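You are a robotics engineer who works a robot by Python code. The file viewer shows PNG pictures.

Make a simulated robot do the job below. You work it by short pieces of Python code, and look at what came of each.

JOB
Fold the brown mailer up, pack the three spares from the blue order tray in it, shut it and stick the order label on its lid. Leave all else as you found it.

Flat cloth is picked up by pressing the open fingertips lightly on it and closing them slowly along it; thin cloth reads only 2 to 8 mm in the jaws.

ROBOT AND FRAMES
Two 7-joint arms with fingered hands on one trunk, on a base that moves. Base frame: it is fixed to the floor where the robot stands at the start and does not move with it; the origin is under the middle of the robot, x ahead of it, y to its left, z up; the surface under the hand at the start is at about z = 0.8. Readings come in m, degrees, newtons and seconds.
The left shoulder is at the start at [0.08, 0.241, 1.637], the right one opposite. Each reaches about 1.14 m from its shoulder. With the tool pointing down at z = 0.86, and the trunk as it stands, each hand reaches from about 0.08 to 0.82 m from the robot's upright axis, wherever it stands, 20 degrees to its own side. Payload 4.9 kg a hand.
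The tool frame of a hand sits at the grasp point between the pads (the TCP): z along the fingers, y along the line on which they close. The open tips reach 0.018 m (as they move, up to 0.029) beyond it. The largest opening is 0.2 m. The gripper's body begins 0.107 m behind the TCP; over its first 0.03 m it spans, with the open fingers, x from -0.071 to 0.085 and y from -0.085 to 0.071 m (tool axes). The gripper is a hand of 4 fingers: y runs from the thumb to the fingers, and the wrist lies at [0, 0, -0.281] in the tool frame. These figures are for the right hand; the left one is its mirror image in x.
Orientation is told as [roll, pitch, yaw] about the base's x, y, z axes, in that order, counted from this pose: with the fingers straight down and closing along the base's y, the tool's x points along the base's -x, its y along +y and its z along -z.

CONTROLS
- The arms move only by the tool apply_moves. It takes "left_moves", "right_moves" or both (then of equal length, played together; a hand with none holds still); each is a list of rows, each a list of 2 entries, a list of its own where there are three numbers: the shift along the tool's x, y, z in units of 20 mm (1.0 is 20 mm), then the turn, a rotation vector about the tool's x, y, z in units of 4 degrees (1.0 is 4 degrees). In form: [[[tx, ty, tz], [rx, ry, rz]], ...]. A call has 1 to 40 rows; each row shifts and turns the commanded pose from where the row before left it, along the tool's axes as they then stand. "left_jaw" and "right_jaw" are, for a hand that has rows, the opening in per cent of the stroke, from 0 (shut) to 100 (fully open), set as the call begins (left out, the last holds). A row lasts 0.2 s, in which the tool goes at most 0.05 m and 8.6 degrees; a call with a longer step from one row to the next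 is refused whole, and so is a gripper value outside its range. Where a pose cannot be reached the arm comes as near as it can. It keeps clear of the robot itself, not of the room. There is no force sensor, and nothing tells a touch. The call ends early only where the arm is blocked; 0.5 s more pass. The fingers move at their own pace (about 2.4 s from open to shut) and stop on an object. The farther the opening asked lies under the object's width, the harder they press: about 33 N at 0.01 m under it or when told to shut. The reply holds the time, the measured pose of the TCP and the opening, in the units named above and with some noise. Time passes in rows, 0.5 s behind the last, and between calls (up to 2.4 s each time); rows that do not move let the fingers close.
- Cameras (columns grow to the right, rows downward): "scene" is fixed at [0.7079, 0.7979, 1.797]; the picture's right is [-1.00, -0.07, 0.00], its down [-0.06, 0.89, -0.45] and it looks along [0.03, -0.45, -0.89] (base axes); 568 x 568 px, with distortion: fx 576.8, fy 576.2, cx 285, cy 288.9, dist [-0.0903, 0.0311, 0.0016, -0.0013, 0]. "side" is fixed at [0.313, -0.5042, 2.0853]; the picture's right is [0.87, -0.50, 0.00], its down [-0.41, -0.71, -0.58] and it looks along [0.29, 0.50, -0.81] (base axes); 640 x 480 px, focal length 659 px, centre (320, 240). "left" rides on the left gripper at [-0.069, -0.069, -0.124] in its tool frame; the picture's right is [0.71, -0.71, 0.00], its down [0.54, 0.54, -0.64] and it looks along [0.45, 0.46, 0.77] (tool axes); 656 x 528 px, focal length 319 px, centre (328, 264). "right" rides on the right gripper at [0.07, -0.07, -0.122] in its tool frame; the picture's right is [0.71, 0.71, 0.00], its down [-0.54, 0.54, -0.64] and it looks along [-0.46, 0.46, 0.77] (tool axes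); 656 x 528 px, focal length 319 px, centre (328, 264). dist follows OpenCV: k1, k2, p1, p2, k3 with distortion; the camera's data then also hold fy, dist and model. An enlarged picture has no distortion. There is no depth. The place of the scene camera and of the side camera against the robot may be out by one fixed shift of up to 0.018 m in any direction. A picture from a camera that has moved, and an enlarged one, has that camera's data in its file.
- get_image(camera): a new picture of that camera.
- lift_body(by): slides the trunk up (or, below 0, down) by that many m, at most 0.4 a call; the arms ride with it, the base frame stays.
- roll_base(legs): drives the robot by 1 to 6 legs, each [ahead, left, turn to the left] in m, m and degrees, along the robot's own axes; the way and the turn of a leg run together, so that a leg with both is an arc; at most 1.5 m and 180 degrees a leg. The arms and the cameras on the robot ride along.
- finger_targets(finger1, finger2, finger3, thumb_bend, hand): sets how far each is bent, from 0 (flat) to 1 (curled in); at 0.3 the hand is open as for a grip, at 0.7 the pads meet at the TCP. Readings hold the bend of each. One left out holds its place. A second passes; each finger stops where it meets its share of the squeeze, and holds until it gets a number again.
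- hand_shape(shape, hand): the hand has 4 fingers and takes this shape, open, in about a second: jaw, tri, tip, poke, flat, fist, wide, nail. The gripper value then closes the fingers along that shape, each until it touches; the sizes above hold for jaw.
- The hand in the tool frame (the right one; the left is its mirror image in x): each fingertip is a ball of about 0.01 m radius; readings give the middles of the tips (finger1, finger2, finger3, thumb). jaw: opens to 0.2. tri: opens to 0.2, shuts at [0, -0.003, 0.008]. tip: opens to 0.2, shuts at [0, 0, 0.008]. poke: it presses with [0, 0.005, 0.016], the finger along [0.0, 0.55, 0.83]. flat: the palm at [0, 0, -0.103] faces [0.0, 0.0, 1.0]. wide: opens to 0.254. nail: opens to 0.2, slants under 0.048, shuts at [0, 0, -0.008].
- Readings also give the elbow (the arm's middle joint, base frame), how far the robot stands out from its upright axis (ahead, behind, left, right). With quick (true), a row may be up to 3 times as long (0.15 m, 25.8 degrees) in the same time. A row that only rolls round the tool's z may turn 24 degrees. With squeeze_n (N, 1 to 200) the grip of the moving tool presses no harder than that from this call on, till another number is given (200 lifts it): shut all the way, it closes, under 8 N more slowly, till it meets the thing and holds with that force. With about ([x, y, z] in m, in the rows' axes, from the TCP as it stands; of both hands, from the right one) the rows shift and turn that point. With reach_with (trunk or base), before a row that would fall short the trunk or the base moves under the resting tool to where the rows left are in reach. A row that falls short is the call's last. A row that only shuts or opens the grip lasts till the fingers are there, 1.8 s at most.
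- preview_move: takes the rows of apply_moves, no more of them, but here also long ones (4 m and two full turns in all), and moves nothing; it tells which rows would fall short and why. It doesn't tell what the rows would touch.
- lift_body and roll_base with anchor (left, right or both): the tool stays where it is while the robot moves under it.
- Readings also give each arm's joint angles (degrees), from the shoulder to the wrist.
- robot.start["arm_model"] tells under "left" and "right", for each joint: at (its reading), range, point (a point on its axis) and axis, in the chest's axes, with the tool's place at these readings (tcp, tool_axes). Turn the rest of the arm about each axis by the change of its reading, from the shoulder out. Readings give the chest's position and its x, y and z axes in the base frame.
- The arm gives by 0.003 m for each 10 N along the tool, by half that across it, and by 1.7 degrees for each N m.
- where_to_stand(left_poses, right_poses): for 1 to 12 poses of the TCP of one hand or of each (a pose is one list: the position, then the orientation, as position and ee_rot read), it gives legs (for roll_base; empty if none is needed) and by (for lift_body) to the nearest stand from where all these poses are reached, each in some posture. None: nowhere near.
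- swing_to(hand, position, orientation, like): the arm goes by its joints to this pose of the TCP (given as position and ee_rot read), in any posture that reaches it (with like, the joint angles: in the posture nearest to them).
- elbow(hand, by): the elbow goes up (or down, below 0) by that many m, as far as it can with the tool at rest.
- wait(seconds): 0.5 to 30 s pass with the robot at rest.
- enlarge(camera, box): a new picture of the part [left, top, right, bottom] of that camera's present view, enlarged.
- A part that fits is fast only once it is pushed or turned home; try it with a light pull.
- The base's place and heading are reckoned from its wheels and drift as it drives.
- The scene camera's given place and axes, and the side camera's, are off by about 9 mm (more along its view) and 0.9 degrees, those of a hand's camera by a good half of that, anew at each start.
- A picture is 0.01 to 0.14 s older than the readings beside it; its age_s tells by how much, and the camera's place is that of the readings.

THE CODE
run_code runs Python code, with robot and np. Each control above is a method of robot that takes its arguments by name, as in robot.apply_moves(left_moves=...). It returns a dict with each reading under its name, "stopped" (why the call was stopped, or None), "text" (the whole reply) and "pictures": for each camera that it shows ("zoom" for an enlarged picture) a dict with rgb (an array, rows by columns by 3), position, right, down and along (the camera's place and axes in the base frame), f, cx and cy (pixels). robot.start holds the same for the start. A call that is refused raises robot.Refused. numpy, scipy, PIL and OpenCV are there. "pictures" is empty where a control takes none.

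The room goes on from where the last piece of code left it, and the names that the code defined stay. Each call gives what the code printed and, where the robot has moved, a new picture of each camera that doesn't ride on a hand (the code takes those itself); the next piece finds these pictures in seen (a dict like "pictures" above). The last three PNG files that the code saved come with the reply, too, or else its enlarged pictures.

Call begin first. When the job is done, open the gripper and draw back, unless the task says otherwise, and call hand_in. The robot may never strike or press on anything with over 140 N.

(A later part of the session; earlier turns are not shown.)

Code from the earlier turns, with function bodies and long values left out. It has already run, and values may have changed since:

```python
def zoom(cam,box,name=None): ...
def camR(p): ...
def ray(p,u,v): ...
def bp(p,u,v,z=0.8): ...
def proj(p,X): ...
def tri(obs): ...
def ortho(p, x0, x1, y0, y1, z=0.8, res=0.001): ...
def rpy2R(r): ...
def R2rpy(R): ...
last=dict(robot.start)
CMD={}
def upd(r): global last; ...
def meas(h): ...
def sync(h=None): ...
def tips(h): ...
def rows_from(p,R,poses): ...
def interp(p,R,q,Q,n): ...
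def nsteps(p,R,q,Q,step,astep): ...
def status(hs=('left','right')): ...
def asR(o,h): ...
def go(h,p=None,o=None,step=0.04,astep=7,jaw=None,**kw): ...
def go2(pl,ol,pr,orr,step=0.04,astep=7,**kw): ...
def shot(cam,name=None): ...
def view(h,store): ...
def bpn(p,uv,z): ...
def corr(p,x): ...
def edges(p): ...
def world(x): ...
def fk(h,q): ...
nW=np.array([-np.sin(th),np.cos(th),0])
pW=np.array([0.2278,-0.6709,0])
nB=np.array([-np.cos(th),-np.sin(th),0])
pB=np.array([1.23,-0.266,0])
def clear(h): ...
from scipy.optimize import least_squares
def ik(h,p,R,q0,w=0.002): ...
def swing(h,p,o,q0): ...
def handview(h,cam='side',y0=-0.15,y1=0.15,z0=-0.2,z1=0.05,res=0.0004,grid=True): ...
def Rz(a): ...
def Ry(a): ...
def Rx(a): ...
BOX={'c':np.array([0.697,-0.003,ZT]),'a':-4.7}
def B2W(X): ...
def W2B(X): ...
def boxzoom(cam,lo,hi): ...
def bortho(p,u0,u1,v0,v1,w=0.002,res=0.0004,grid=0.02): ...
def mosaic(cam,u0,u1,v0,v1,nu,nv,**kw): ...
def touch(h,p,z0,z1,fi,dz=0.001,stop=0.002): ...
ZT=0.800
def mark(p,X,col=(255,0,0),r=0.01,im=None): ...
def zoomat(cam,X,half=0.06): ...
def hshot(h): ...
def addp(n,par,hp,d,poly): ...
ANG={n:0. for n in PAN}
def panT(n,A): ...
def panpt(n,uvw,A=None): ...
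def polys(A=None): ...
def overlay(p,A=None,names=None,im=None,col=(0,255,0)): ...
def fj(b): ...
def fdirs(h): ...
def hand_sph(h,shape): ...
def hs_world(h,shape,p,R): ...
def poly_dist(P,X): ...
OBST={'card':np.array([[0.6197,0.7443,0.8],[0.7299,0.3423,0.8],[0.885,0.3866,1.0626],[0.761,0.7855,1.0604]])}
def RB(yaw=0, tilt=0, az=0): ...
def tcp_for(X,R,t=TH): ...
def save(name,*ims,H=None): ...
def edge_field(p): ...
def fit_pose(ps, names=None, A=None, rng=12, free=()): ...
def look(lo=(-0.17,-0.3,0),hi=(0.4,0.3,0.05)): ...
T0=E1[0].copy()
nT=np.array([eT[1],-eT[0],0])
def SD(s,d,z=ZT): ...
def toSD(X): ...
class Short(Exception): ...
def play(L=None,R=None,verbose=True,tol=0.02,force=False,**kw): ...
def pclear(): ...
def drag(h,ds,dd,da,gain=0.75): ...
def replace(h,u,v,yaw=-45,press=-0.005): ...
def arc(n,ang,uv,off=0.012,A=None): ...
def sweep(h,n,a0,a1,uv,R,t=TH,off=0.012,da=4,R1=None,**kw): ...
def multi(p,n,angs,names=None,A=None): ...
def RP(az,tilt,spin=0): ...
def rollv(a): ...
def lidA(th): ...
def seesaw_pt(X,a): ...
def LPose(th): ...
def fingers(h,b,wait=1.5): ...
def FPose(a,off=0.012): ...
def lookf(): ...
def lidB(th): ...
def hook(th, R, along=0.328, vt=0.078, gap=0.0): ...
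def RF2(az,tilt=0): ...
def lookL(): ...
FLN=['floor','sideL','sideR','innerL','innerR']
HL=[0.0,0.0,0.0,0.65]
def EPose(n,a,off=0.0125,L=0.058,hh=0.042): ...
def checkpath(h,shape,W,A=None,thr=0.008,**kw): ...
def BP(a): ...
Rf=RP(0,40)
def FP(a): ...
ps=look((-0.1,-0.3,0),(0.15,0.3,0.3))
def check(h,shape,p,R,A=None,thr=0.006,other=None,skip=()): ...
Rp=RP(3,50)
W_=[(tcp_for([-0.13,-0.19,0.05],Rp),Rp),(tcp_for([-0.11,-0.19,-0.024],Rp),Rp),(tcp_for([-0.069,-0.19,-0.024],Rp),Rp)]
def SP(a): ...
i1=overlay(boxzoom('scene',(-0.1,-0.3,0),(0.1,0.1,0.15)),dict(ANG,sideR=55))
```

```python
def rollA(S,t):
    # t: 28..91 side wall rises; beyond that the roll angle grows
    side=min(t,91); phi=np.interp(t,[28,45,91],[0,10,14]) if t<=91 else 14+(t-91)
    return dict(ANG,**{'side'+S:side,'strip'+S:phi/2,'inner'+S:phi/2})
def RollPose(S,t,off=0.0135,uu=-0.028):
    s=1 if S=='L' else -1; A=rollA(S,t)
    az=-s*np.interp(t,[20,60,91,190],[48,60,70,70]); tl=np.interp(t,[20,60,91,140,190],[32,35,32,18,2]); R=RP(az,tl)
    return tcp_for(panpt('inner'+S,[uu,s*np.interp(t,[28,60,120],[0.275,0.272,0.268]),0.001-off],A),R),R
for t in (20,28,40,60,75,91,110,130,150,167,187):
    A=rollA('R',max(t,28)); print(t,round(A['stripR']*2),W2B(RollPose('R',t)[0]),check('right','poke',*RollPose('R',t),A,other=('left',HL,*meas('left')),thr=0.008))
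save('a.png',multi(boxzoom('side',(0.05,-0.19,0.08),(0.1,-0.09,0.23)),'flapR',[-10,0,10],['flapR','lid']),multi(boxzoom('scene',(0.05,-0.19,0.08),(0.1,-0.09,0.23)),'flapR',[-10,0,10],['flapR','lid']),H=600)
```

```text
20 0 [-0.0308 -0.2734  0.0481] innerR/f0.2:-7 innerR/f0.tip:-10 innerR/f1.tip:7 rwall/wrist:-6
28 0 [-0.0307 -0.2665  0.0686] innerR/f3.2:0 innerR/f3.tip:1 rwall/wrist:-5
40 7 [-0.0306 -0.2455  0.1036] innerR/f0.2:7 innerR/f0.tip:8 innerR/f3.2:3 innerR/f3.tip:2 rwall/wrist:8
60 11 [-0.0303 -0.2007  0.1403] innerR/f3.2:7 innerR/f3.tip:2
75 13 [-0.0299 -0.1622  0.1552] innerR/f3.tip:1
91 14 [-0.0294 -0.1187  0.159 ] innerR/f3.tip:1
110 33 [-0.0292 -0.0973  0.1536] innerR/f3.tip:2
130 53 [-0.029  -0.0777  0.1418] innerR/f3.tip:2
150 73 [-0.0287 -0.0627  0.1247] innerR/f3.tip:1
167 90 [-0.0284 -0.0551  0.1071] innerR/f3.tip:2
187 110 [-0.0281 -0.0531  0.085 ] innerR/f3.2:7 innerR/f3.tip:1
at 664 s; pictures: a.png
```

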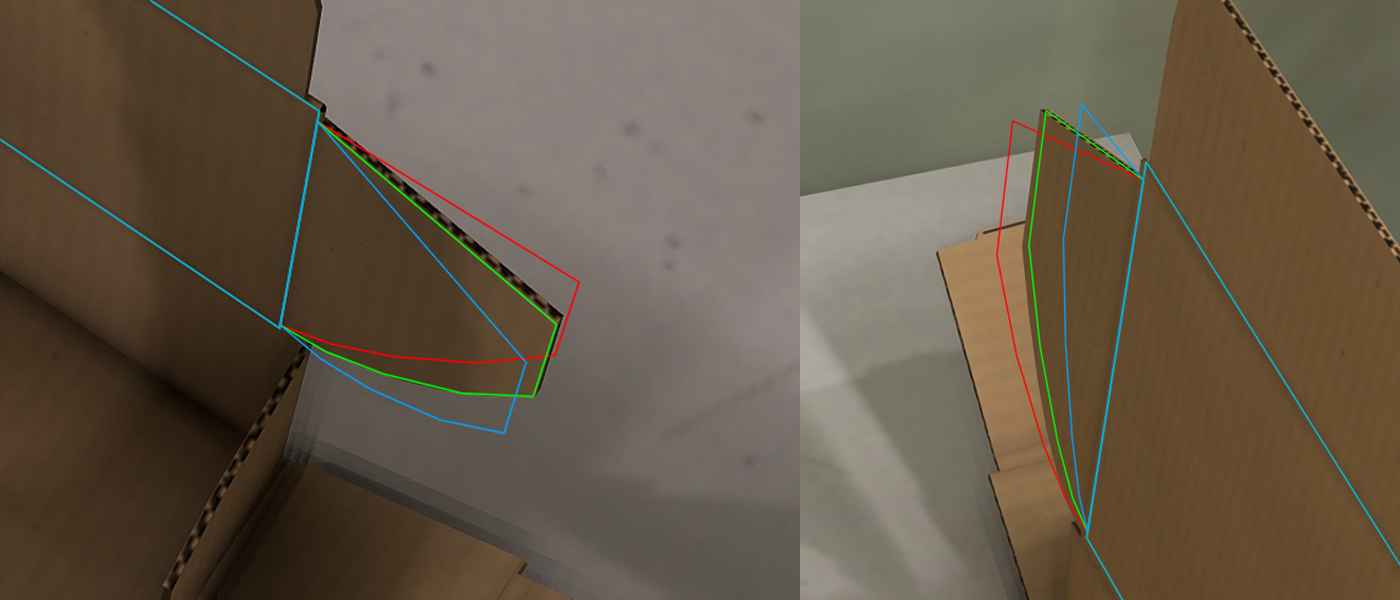

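```python
def RollPose(S,t,off=0.0135,uu=None):
    s=1 if S=='L' else -1; A=rollA(S,t)
    az=-s*np.interp(t,[28,60,91,190],[36,58,70,70]); tl=np.interp(t,[28,60,91,140,190],[30,35,32,18,2]); R=RP(az,tl)
    uu=np.interp(t,[28,60,91],[-0.052,-0.035,-0.025])
    return tcp_for(panpt('inner'+S,[uu,s*np.interp(t,[28,60,120],[0.274,0.272,0.268]),0.001-off],A),R),R
p,R=RollPose('R',28,0.019); d=Rz(BOX['a'])@np.array([-0.85,-0.5,0])
W_=[(p+d*0.075+[0,0,-0.005],R),(p+d*0.04,R),(p,R)]
checkpath('right','poke',W_)
for t in (28,34,40,50,60): print(t,check('right','poke',*RollPose('R',t),rollA('R',t),thr=0.008))
```

```text
leg 0 {'rwall/wrist': -18}
leg 1 {'rwall/wrist': -11}
leg 2 {'innerR/f3.2': 3, 'innerR/f3.tip': 7, 'rwall/wrist': 8, 'innerR/f3.1': 7}
28 innerR/f3.1:5 innerR/f3.2:-3 innerR/f3.tip:1
34 innerR/f3.2:1 innerR/f3.tip:2
40 innerR/f3.2:2 innerR/f3.tip:2
50 innerR/f3.2:5 innerR/f3.tip:2
60 innerR/f3.2:7 innerR/f3.tip:2
at 664 s; pictures: none, as the robot has not moved
```

```python
d=Rz(BOX['a'])@np.array([-1,-0.03,0])
W_=[(p+d*0.07+[0,0,-0.004],R),(p+d*0.035+[0,0,-0.003],R),(p,R)]
checkpath('right','poke',W_)
for w in W_: go('right',*w,step=0.012,verbose=False)
clear('right')
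play(R=[RollPose('R',t) for t in np.arange(28,70.1,2)]); status(['left'])
A=rollA('R',70); ps=look((-0.1,-0.25,0),(0.1,0.0,0.17)); save('a.png',*[overlay(p,A,['floor','sideR','innerR','fearR','bearR']) for p in ps],H=650)
```

```text
leg 0 {}
leg 1 {}
leg 2 {'innerR/f3.2': 3, 'innerR/f3.1': 7, 'innerR/f3.tip': 7}
right elbow [ 0.1    -0.3926  1.1954] wall clr elbow 0.305 wrist 0.089 q [-81.5, -19.4, 89.6, 83.4, 48.7, -75.0, -76.4]
right p [ 0.5486 -0.2657  0.951 ] rpy [33.7, -0.1, -4.0] err mm [-0.4  1.5 -0.4] deg [-0.3 -0.1  0.1] w 0.0
left p [0.4383 0.0977 0.8269] rpy [-10.7, -0.2, -155.2] err mm [ 4.3 -4.2  5. ] deg [-3.1 -1.2  0.2] w 0.1275
at 675 s; pictures: scene, side, a.png
```

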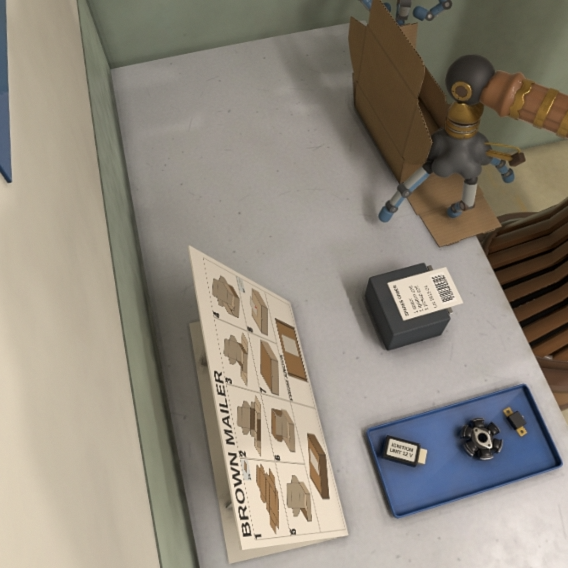

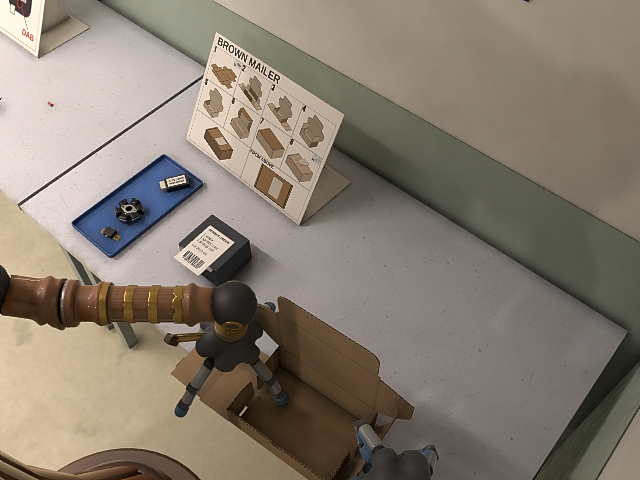

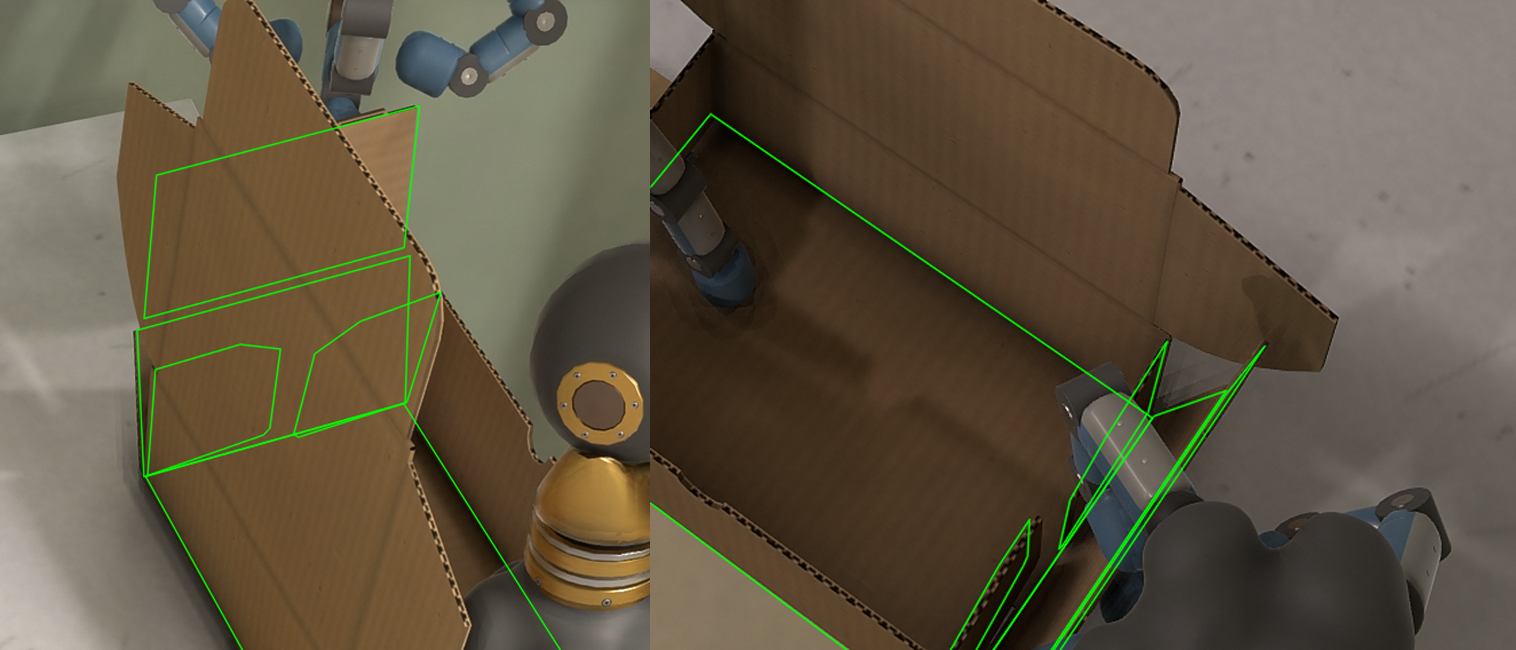

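```python
clear('right')
play(R=[RollPose('R',t) for t in np.arange(72,125.1,2.5)]); status(['left']); clear('right')
A=rollA('R',125); ps=look((-0.1,-0.2,0),(0.1,0.0,0.17)); save('a.png',*[overlay(p,A,['floor','sideR','innerR','fearR','bearR']) for p in ps],overlay(hshot('right'),A,['floor','sideR','innerR','fearR','bearR']),H=650)
```

```text
right elbow [ 0.1204 -0.4218  1.2076] wall clr elbow 0.271 wrist 0.133 q [-89.9, -24.2, 88.3, 93.2, 57.6, -87.9, -83.3]
right p [ 0.5175 -0.1795  0.9459] rpy [22.4, 0.1, 4.2] err mm [-0.9 -0.   0.3] deg [-0.   0.1  0.1] w 0.0
left p [0.4378 0.1007 0.8252] rpy [-10.8, -0.2, -155.2] err mm [ 3.8 -1.2  3.3] deg [-3.  -1.2  0.2] w 0.1275
right elbow [ 0.1249 -0.4088  1.1985] wall clr elbow 0.281 wrist 0.265 q [-92.0, -23.0, 76.6, 102.3, 44.1, -90.1, -74.0]
at 679 s; pictures: scene, side, a.png
```

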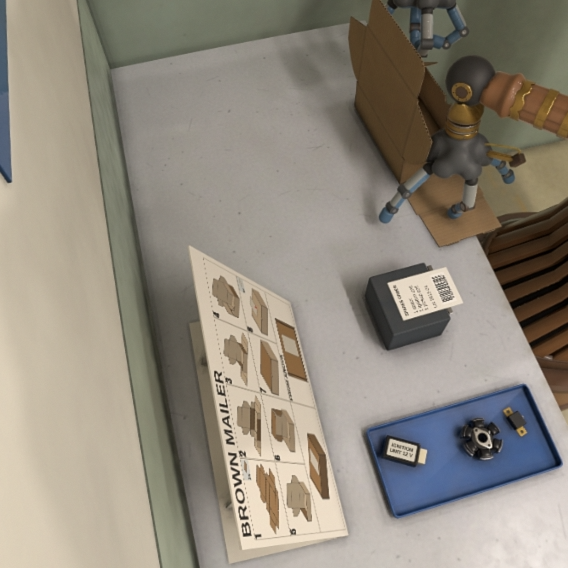

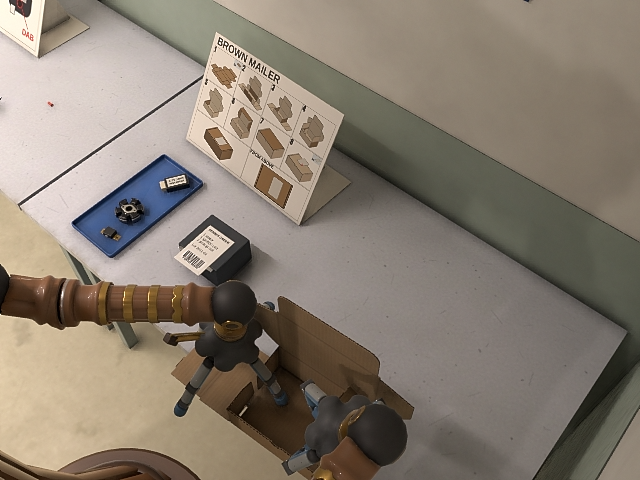

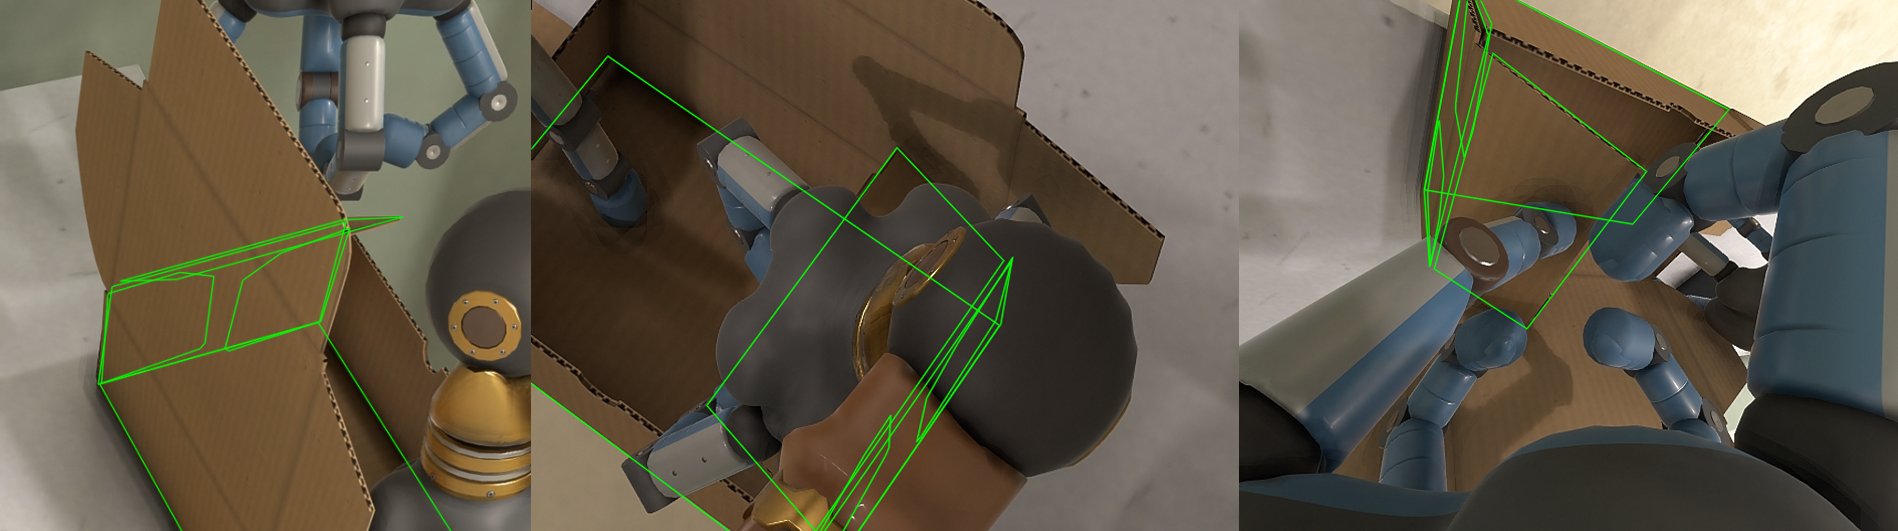

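```python
play(R=[RollPose('R',t) for t in np.arange(128,167.1,3)]); 
RN=['floor','sideR','innerR','fearR','bearR']
i1=overlay(hshot('right'),rollA('R',167),RN)
play(R=[RollPose('R',t) for t in np.arange(170,188.1,3)]); status(['left']); clear('right')
A=rollA('R',188); ps=look((-0.1,-0.2,0),(0.1,0.0,0.17)); save('a.png',i1,overlay(hshot('right'),A,RN),overlay(ps[0],A,RN),H=650)
```

```text
right p [ 0.5073 -0.1529  0.907 ] rpy [9.2, 0.2, 4.4] err mm [-0.4  1.1 -0.1] deg [-0.2  0.2  0.3] w 0.0
right p [ 0.5069 -0.1519  0.8847] rpy [2.6, -0.1, 4.2] err mm [-0.3  0.2  0.8] deg [-0.  -0.1  0.1] w 0.0
left p [0.4379 0.1    0.8261] rpy [-10.7, -0.2, -155.3] err mm [ 3.9 -1.9  4.2] deg [-3.1 -1.2  0.1] w 0.1275
right elbow [ 0.1156 -0.3108  1.1729] wall clr elbow 0.377 wrist 0.385 q [-88.1, -10.5, 67.9, 98.5, 12.2, -93.6, -72.9]
at 686 s; pictures: scene, side, a.png
```

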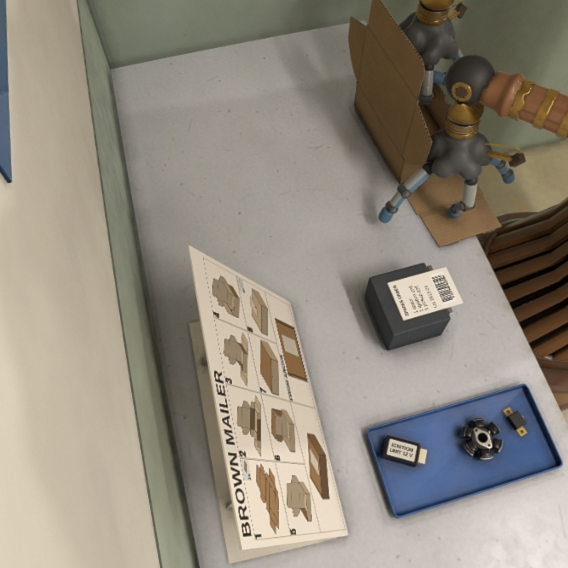

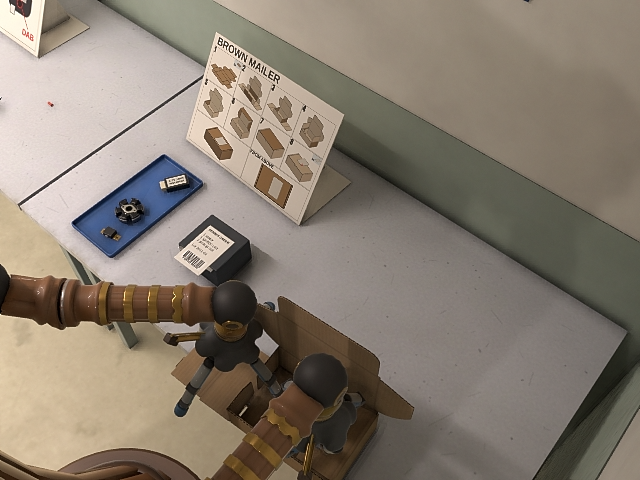

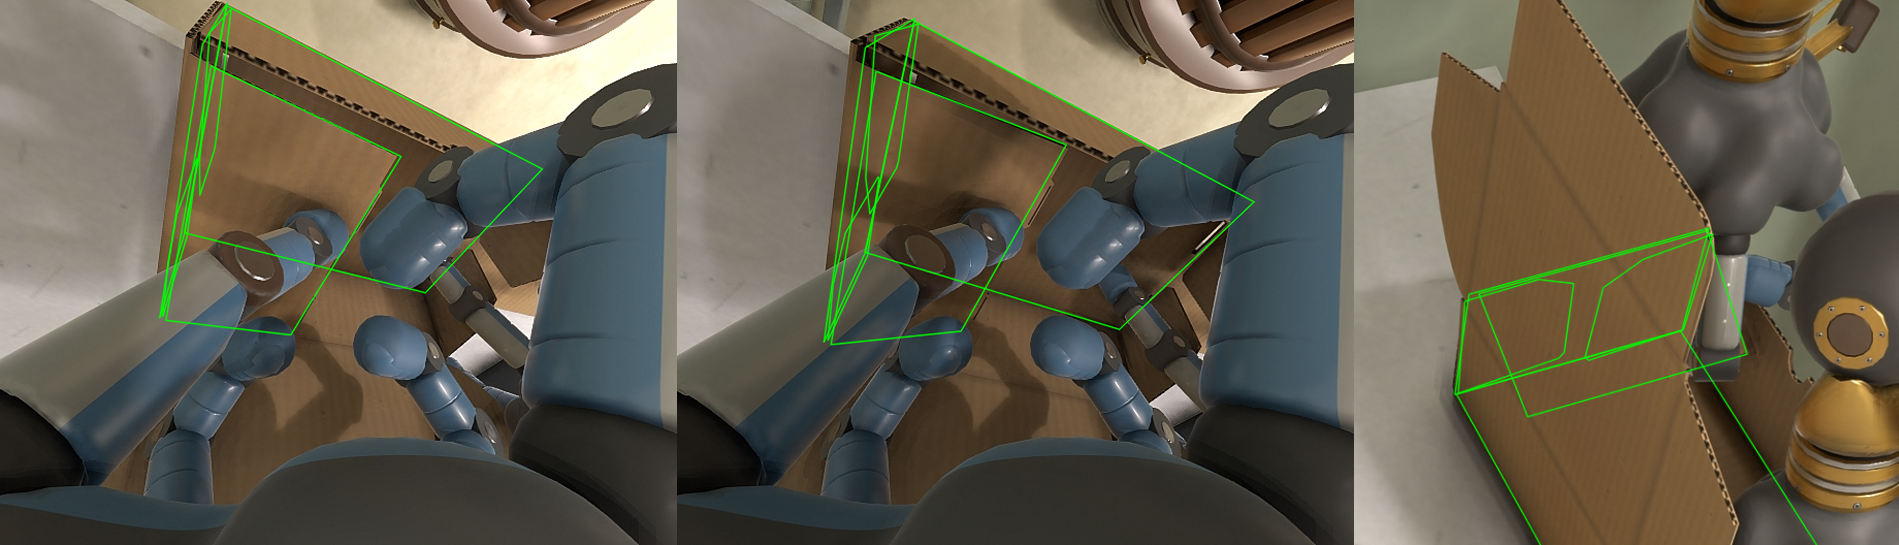

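```python
def stateA(S,side,phi): return dict(ANG,**{'side'+S:side,'strip'+S:phi/2,'inner'+S:phi/2})
def relPose(S,side,phi,tl,off=0.0135):
    s=1 if S=='L' else -1; R=RP(-s*70,tl)
    return tcp_for(panpt('inner'+S,[-0.025,s*0.266,0.001-off],stateA(S,side,phi)),R),R
K=np.array([(91,110,3),(89,90,9),(76,76,15),(60,62,20),(46,50,24)],float)
P=[relPose('R',*[np.interp(t,range(5),K[:,k]) for k in range(3)]) for t in np.arange(0.125,4.01,0.125)]
play(R=P); go('right',CMD['right'][0]+Rz(BOX['a'])@[-0.02,-0.01,0.06],step=0.015); clear('right'); upd(robot.wait(seconds=1))
A=stateA('R',57,60); ANG.update(A)
p=boxzoom('side',(-0.1,-0.2,0),(0.1,0.0,0.17)); q=boxzoom('scene',(-0.1,-0.2,0),(0.1,0.0,0.17))
save('a.png',overlay(p,A,RN),overlay(q,A,RN),overlay(hshot('right'),A,RN),H=650)
```

```text
right p [ 0.5605 -0.2771  0.9339] rpy [24.1, 0.1, 4.0] err mm [-1.2 -0.5  1.8] deg [ 0.1  0.1 -0.1] w 0.0
right p [ 0.5465 -0.2938  0.9913] rpy [23.9, 0.0, 4.3] err mm [-1.   0.1 -0.8] deg [-0.1 -0.   0.2] w 0.0
right elbow [ 0.1418 -0.4291  1.2156] wall clr elbow 0.257 wrist 0.141 q [-95.5, -25.4, 94.1, 99.4, 49.9, -98.6, -84.4]
at 696 s; pictures: scene, side, a.png
```

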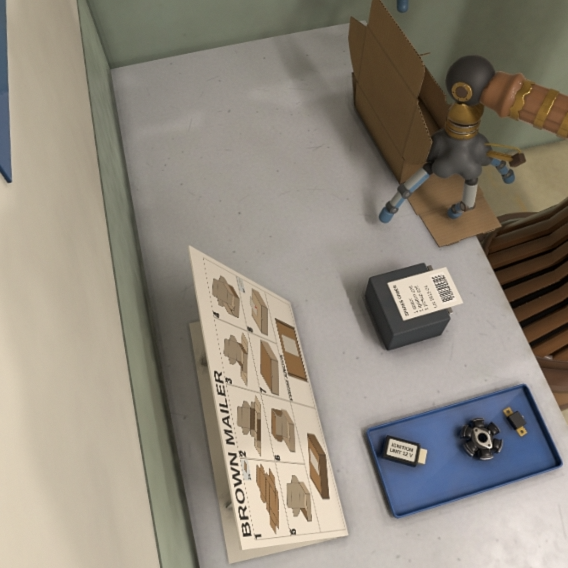

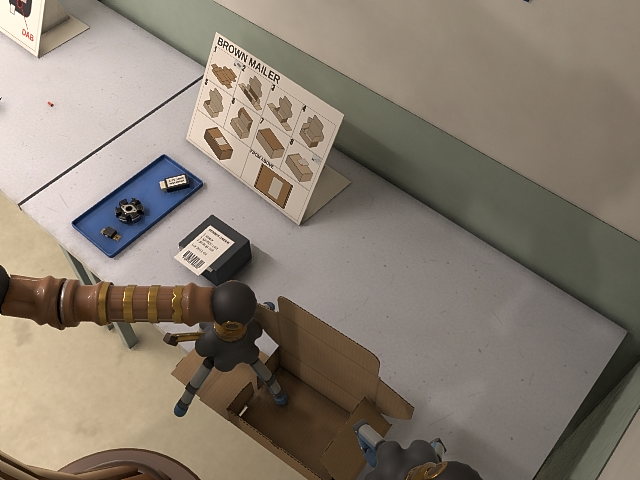

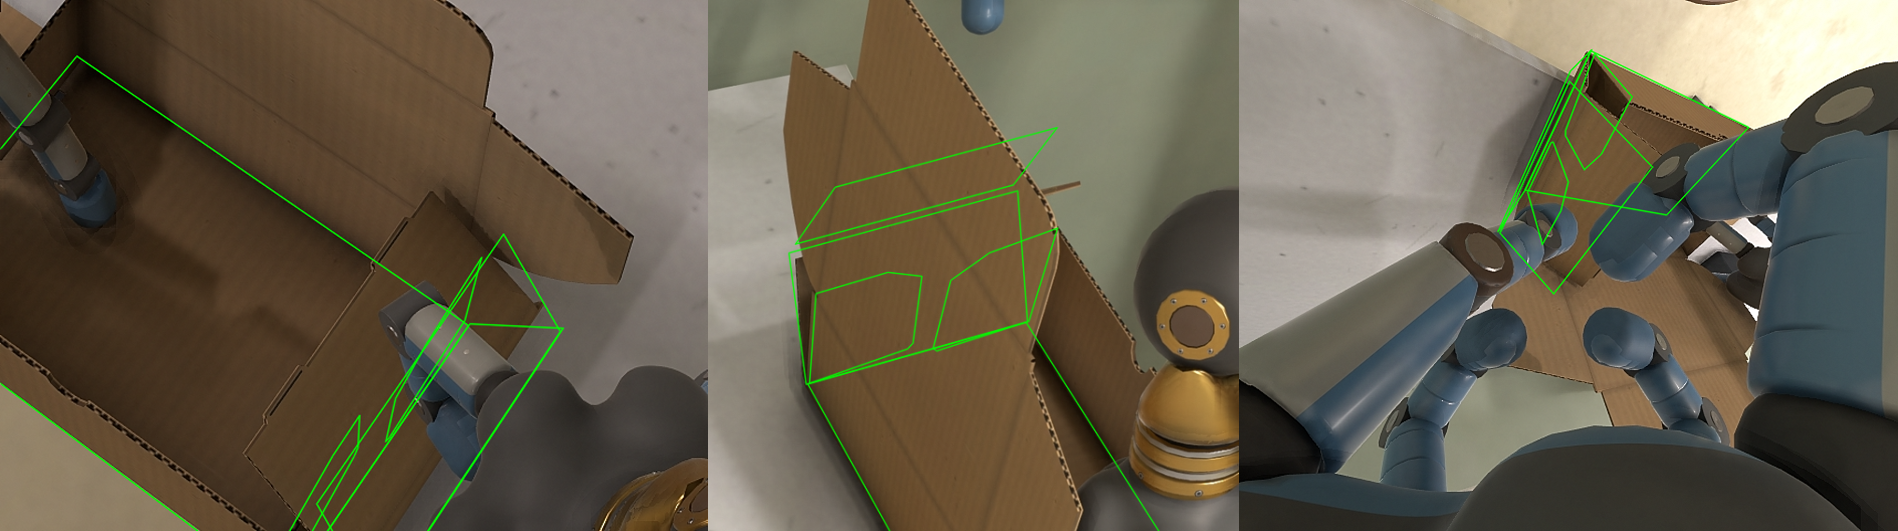

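```python
def fit_pts(obs,free,link={}):
    def mk(y):
        A=dict(ANG); A.update(dict(zip(free,y)))
        for k,v in link.items(): A[k]=A[v]
        return A
    s=least_squares(lambda y:np.concatenate([proj(p,B2W(panpt(n,[*uv,0.001],mk(y))))[0]-np.array(px) for p,n,uv,px in obs]),[ANG[k] for k in free])
    ANG.update(mk(s.x)); print(dict(zip(free,np.round(s.x,1))),np.round(s.fun,1))
k=480/531
fit_pts([(p,'innerR',(.0715,-.287),(432*k,191*k)),(p,'innerR',(-.0715,-.287),(245*k,455*k)),(p,'sideR',(.0785,-.202),(541*k,304*k)),(q,'innerR',(-.0715,-.287),((1080-708)*568/531,183*568/531))],['sideR','innerR'],{'stripR':'innerR'})
go('right',B2W([-0.02,-0.2,0.2]),RB(0,5,0)); clear('right')
PIN=[0.0,0.52,1.0,0.62]
upd(robot.hand_shape(shape='jaw',hand='right')); upd(robot.wait(seconds=1)); fingers('right',[0.0,0.3,1.0,0.3]); fingers('right',PIN)
TA=np.array([0,0.055,0.008])
def pinA(S,t):
    s0,f0=ANG['side'+S],ANG['strip'+S]*2
    return stateA(S,np.interp(t,[0,1,2],[s0,90.5,90.5]),np.interp(t,[0,1,2],[f0,f0+14,128]))
def PinPose(S,t,off=0.0135):
    s=1 if S=='L' else -1; A=pinA(S,t); R=RB(0 if S=='R' else -180,7,0)
    return tcp_for(panpt('inner'+S,[0.0,s*0.268,0.001-off],A),R,TA),R
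for t in (0,0.5,1,1.33,1.66,2): print(t,W2B(PinPose('R',t)[0]),check('right',PIN,*PinPose('R',t),pinA('R',t),other=('left',HL,*meas('left')),thr=0.008))
pe=PinPose('R',2)[0]; R=PinPose('R',2)[1]
for b,ph,dz in [(0.6,150,0.005),(0.66,178,0.008)]: print(check('right',[0,b,1.0,0.66],pe-[0,0,dz],R,stateA('R',90,ph),thr=0.008))
```

```text
{'sideR': np.float64(67.8), 'innerR': np.float64(34.6)} [-1.1  3.1 -1.8  1.8 -1.9  1.1  1.5 -1.4]
right p [ 0.5707 -0.2837  1.001 ] rpy [-0.2, -5.1, 24.2] err mm [-1.   0.4  1. ] deg [-0.1 -0.2  0.1] w 0.0
right elbow [ 0.1668 -0.4604  1.2334] wall clr elbow 0.219 wrist 0.251 q [-102.1, -32.1, 83.2, 107.7, 32.0, -96.3, -87.0]
[[0.1399, 0.0005, -0.0102], [0.0007, 0.1093, 0.0074], [0.0201, 0.0005, -0.0408], [0.0003, -0.1122, 0.0081]]
[[0.1399, 0.0005, -0.0102], [-0.0001, 0.0551, 0.0092], [0.0249, -0.0001, -0.0569], [-0.0001, -0.0299, 0.0082]]
0 [-0.001  -0.1697  0.1413] innerR/f1.2:3 innerR/f1.tip:1
0.5 [-0.001  -0.1385  0.1318] innerR/f1.2:6 innerR/f1.tip:2
1 [-0.001  -0.1119  0.115 ] innerR/f1.tip:2
1.33 [-0.001  -0.1083  0.0989] innerR/f1.tip:2
1.66 [-0.001  -0.1088  0.0824] sideR/f3.tip:8 innerR/f1.tip:2
2 [-0.001  -0.1136  0.0662] innerR/f1.tip:1
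bearR/f3.tip:3 sideR/f3.2:8 sideR/f3.tip:2 stripR/f2.2:8 innerR/f1.tip:4 innerR/f2.2:8
fearR/f1.tip:7 bearR/f3.tip:3 sideR/f2.2:7 sideR/f3.2:8 sideR/f3.tip:2 stripR/f2.2:6 innerR/f2.2:6
at 705 s; pictures: scene, side
```

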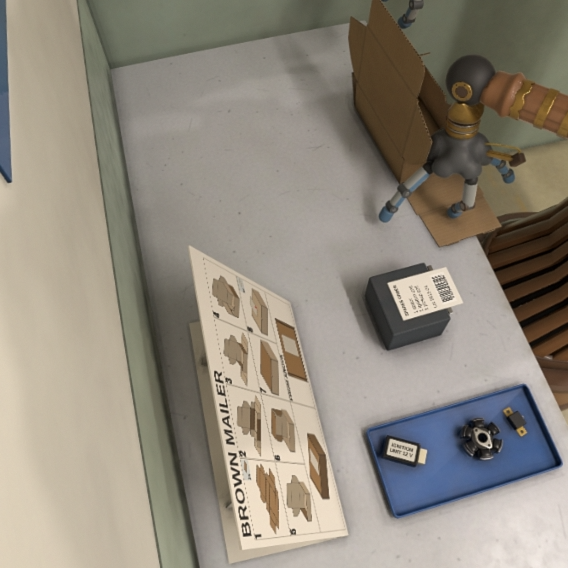

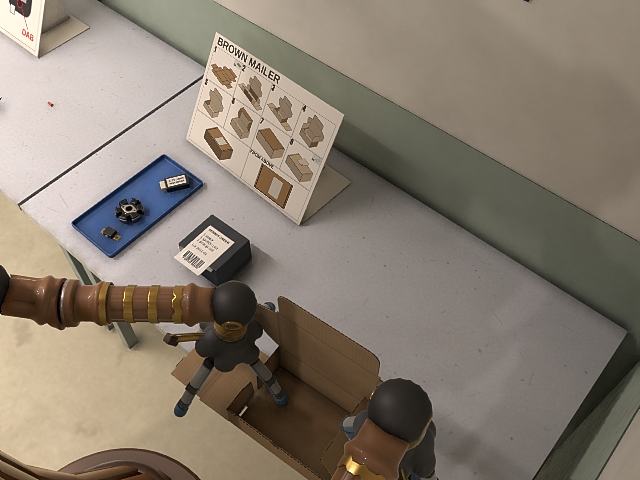

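```python
r=upd(robot.elbow(hand='right',by=-0.06)); clear('right'); status(['right'])
p0,R=PinPose('R',0,0.025)
go('right',p0+[0,0,0.02],R,step=0.02); go('right',p0,R,step=0.01)
play(R=[PinPose('R',t) for t in np.arange(0,2.001,0.05)[1:]]); clear('right'); status(['left']); print(W2B(tips('right')))
A=pinA('R',2)
save('a.png',overlay(hshot('right'),A,RN),overlay(hshot('left'),A,RN),overlay(boxzoom('scene',(-0.1,-0.2,0),(0.1,0.0,0.17)),A,RN),H=650)
```

```text
right elbow [ 0.1445 -0.3199  1.1792] wall clr elbow 0.359 wrist 0.249 q [-105.8, -10.9, 104.2, 107.7, 12.8, -105.0, -108.5]
right p [ 0.5715 -0.285   1.0009] rpy [-0.1, -5.1, 24.2] err mm [-0.2 -0.9  0.9] deg [-0.1 -0.1  0.1] w 0.129
right p [ 0.583  -0.2557  0.9704] rpy [0.0, -7.0, 24.1] err mm [3.1 0.1 0.6] deg [-0.  0.  0.] w 0.129
right p [ 0.58   -0.2541  0.9506] rpy [0.0, -7.1, 24.2] err mm [0.1 1.7 0.8] deg [ 0.  -0.1  0.1] w 0.129
right p [ 0.5524 -0.1984  0.8654] rpy [0.0, -6.8, 24.1] err mm [-1.4 -1.  -0.8] deg [-0.1  0.2  0. ] w 0.129
right elbow [ 0.1152 -0.3009  1.174 ] wall clr elbow 0.386 wrist 0.336 q [-87.3, -9.4, 74.0, 94.5, 10.2, -85.0, -100.3]
left p [0.4378 0.0987 0.8264] rpy [-10.8, -0.2, -155.3] err mm [ 3.8 -3.2  4.5] deg [-3.  -1.2  0.1] w 0.1275
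[[-0.1428 -0.1135  0.059 ]
 [-0.0048 -0.0558  0.058 ]
 [-0.0342 -0.114   0.119 ]
 [-0.0016 -0.1438  0.0573]]
at 718 s; pictures: scene, side, a.png
```

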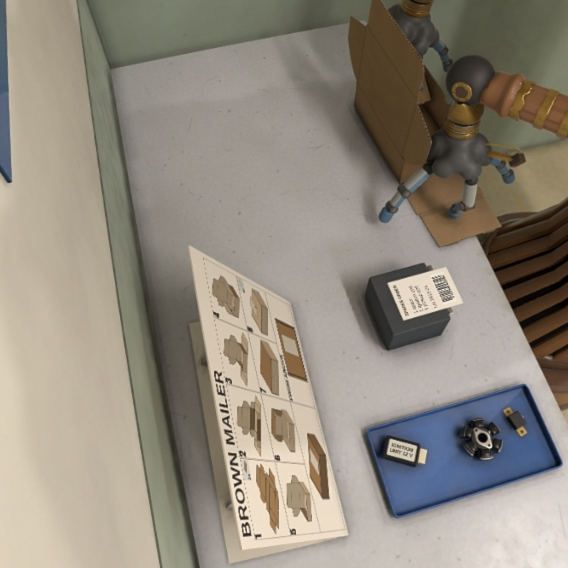

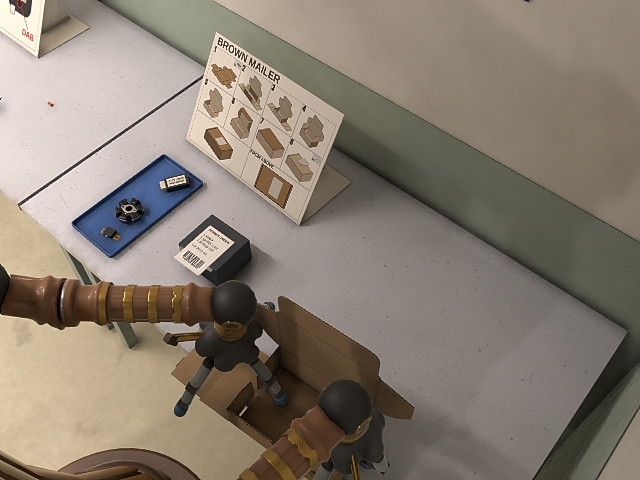

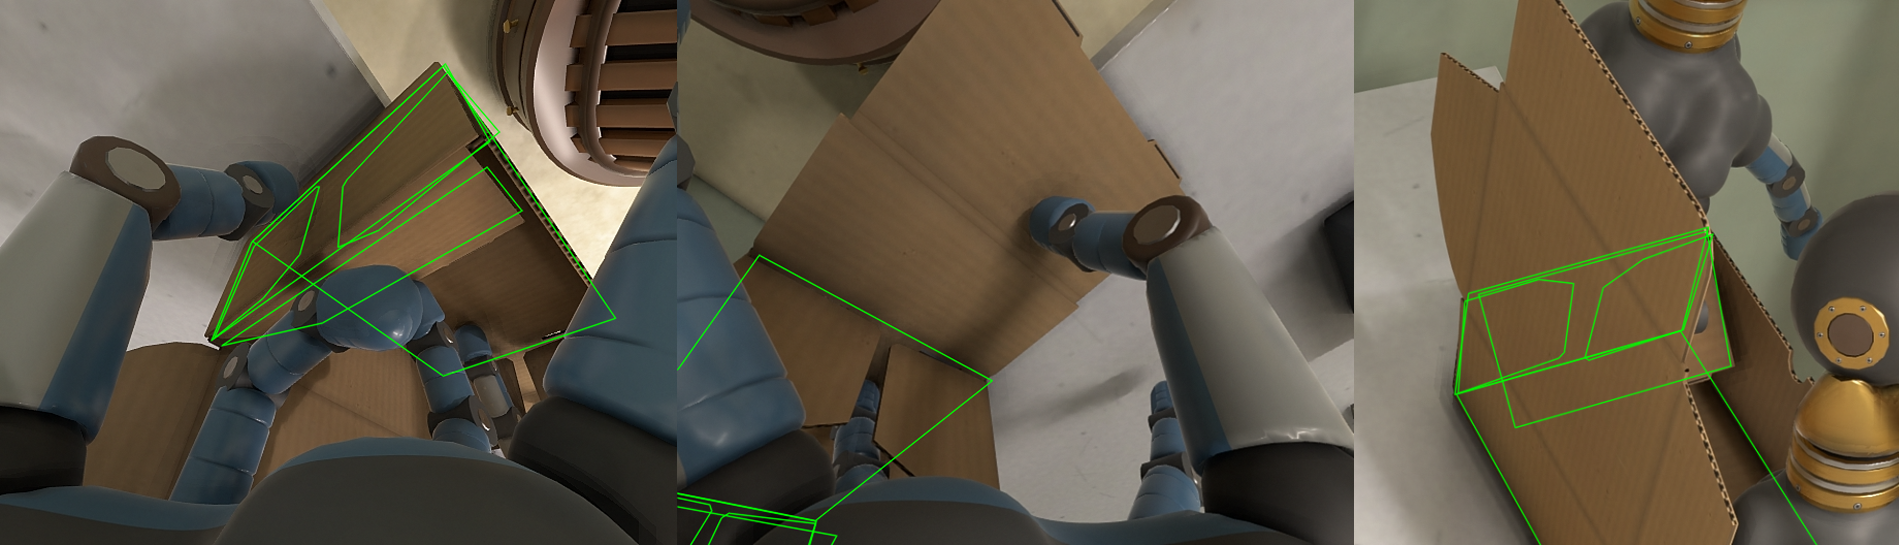

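```python
R=CMD['right'][1]
go('right',B2W([-0.001,-0.1165,0.058]),R,step=0.003)
upd(robot.finger_targets(thumb_bend=0.665,hand='right')); print(W2B(tips('right'))[[1,3]])
for b in (0.56,0.60,0.63,0.655):
    upd(robot.finger_targets(finger2=b,hand='right')); print(b,W2B(tips('right'))[[1,3]].ravel(),last['right_bend'])
A=stateA('R',90,170)
save('a.png',overlay(hshot('right'),A,RN),boxzoom('scene',(-0.1,-0.15,0),(0.0,-0.03,0.1))['rgb'],boxzoom('side',(-0.1,-0.15,0),(0.1,0.0,0.1))['rgb'],H=650)
```

```text
right p [ 0.5541 -0.201   0.8601] rpy [0.1, -6.8, 24.1] err mm [-0.9 -0.9  2.1] deg [0.  0.2 0.1] w 0.129
[[-0.0043 -0.0593  0.0527]
 [-0.0011 -0.1353  0.0534]]
0.56 [-0.0009 -0.0674  0.0491 -0.0005 -0.1318  0.0554] [0.04, 0.53, 1.0, 0.66]
0.6 [-0.0011 -0.0751  0.0458 -0.0029 -0.1317  0.0555] [0.04, 0.56, 1.0, 0.67]
0.63 [ 0.0004 -0.0778  0.0477 -0.0002 -0.1344  0.0518] [0.04, 0.58, 1.0, 0.66]
0.655 [ 0.0002 -0.0832  0.0462 -0.0001 -0.1345  0.0517] [0.04, 0.6, 1.0, 0.66]
at 725 s; pictures: scene, side, a.png
```

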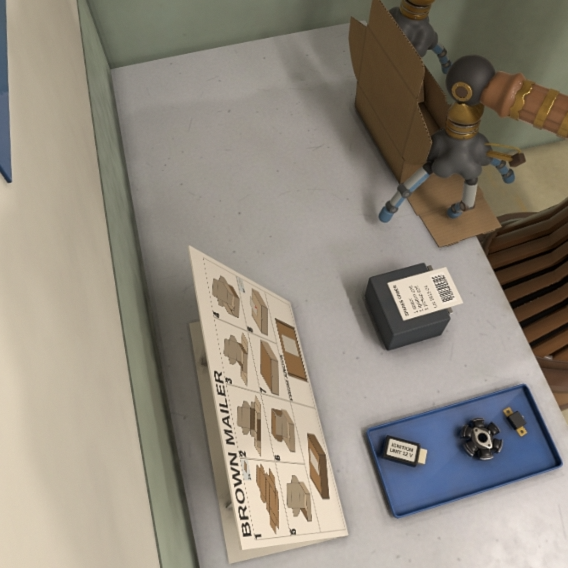

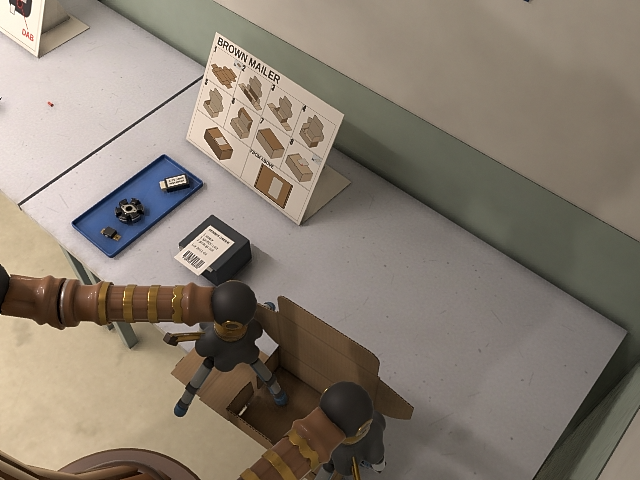

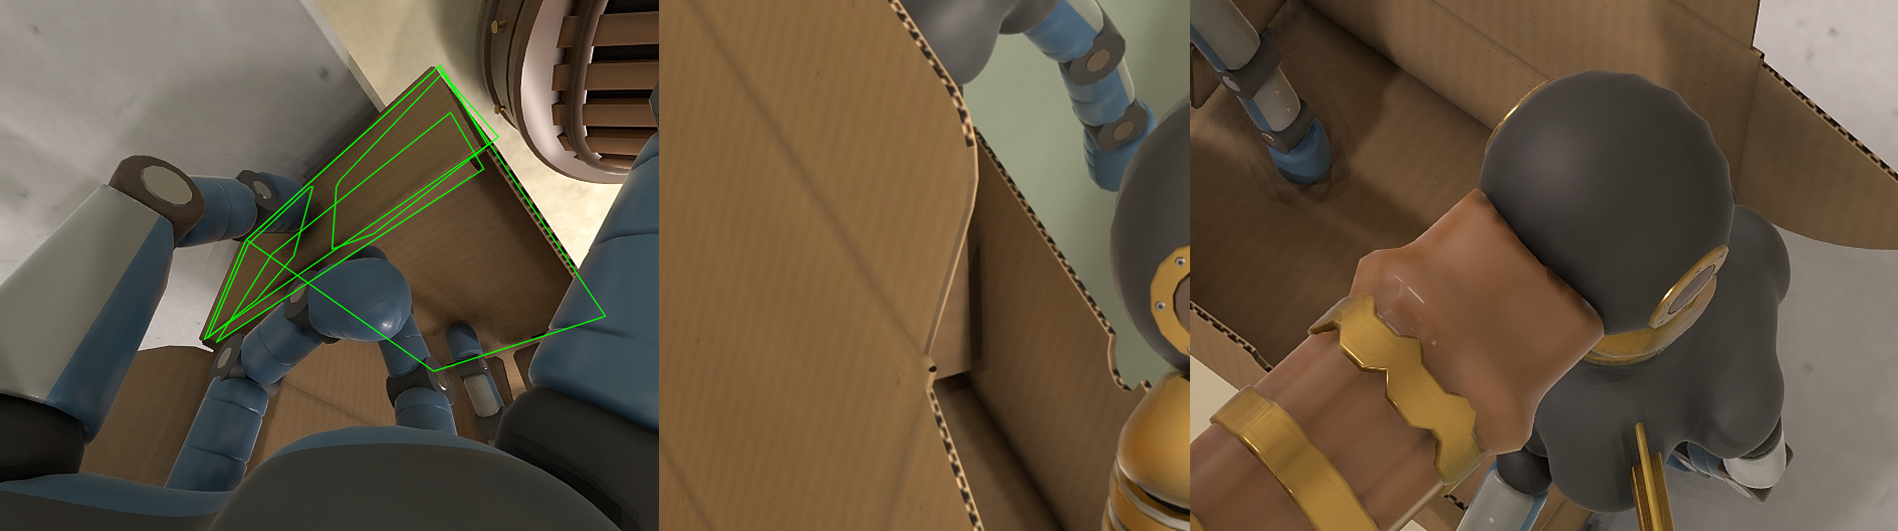

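```python
for b in (0.68,0.70,0.73,0.76):
    upd(robot.finger_targets(finger2=b,hand='right')); upd(robot.wait(seconds=0.5)); t=W2B(tips('right')); print(b,t[[1,3]].ravel(),last['right_bend'],(meas('right')[0]-CMD['right'][0])*1000)
    if t[1,1]-t[3,1]<0.032: break
save('a.png',overlay(hshot('right'),stateA('R',90,180),RN),boxzoom('scene',(-0.1,-0.15,0),(0.0,-0.03,0.1))['rgb'],H=600)
```

```text
0.68 [-0.0004 -0.0888  0.0471 -0.0006 -0.1347  0.0525] [0.04, 0.61, 1.0, 0.66] [-0.9088  0.1647  1.2   ]
0.7 [-0.0003 -0.0927  0.0457 -0.0007 -0.135   0.0522] [0.04, 0.63, 1.0, 0.66] [-0.8088 -0.1353  0.9   ]
0.73 [ 0.0005 -0.0992  0.048  -0.0006 -0.135   0.0541] [0.04, 0.65, 1.0, 0.66] [ 0.0912 -0.5353  0.6   ]
0.76 [ 0.0005 -0.0977  0.0487 -0.0003 -0.1332  0.0515] [0.04, 0.67, 1.0, 0.66] [-2.0088  2.7647  0.6   ]
at 733 s; pictures: scene, side, a.png
```

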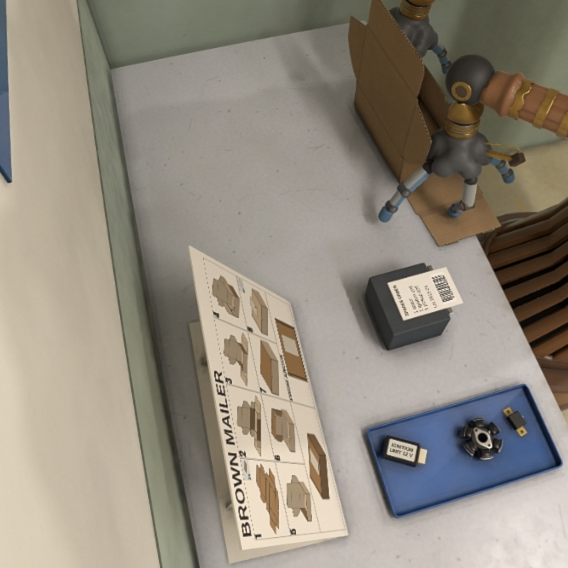

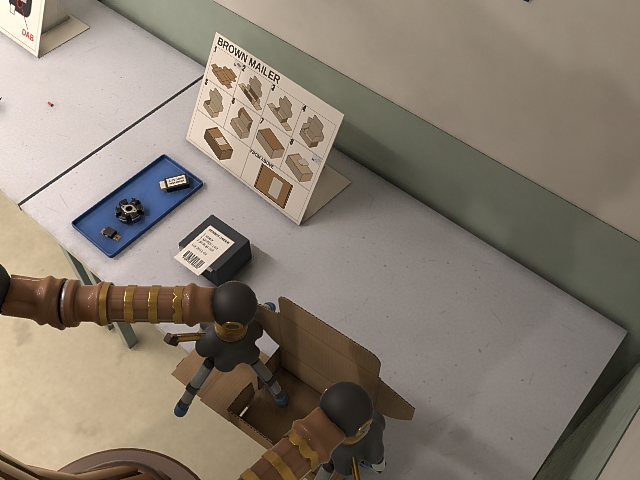

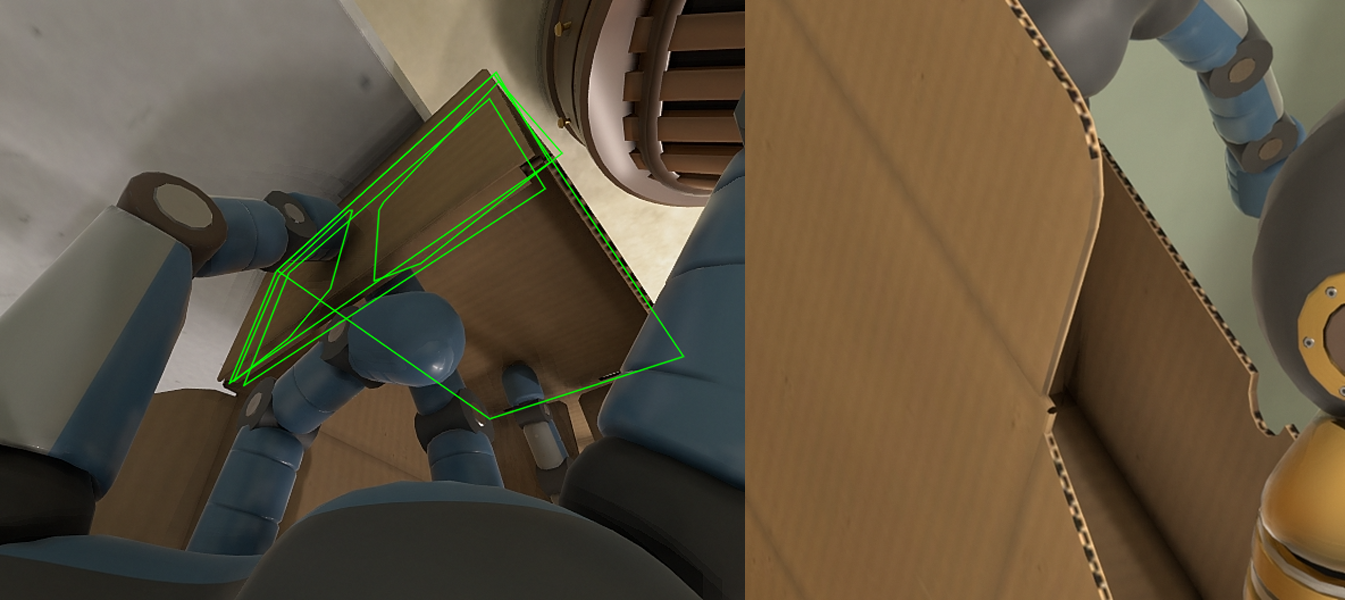

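```python
ps=look((-0.1,-0.3,0),(0.15,0.3,0.3)); ANG.update(stateA('R',90,175)); fit_pose(ps,names=['floor','sideL','innerL','back','lid','tuck','flapL','flapR'],free=['back','lid'],rng=8)
p=boxzoom('scene',(-0.085,-0.125,0),(-0.04,-0.08,0.03)); im=p['rgb'].copy()
for ph,c in ((168,(255,0,0)),(180,(0,255,0))): overlay(p,stateA('R',90,ph),['innerR'],im,c)
overlay(p,ANG,['floor'],im,(0,160,255))
print(W2B(tips('right'))[[1,3]]); save('a.png',p['rgb'],im)
```

```text
pose [ 0.5097 -0.0941 24.495  86.53    4.6462] n 194 med 0.28
[[-0.0011 -0.0964  0.0487]
 [-0.0021 -0.1319  0.0515]]
at 733 s; pictures: a.png
```

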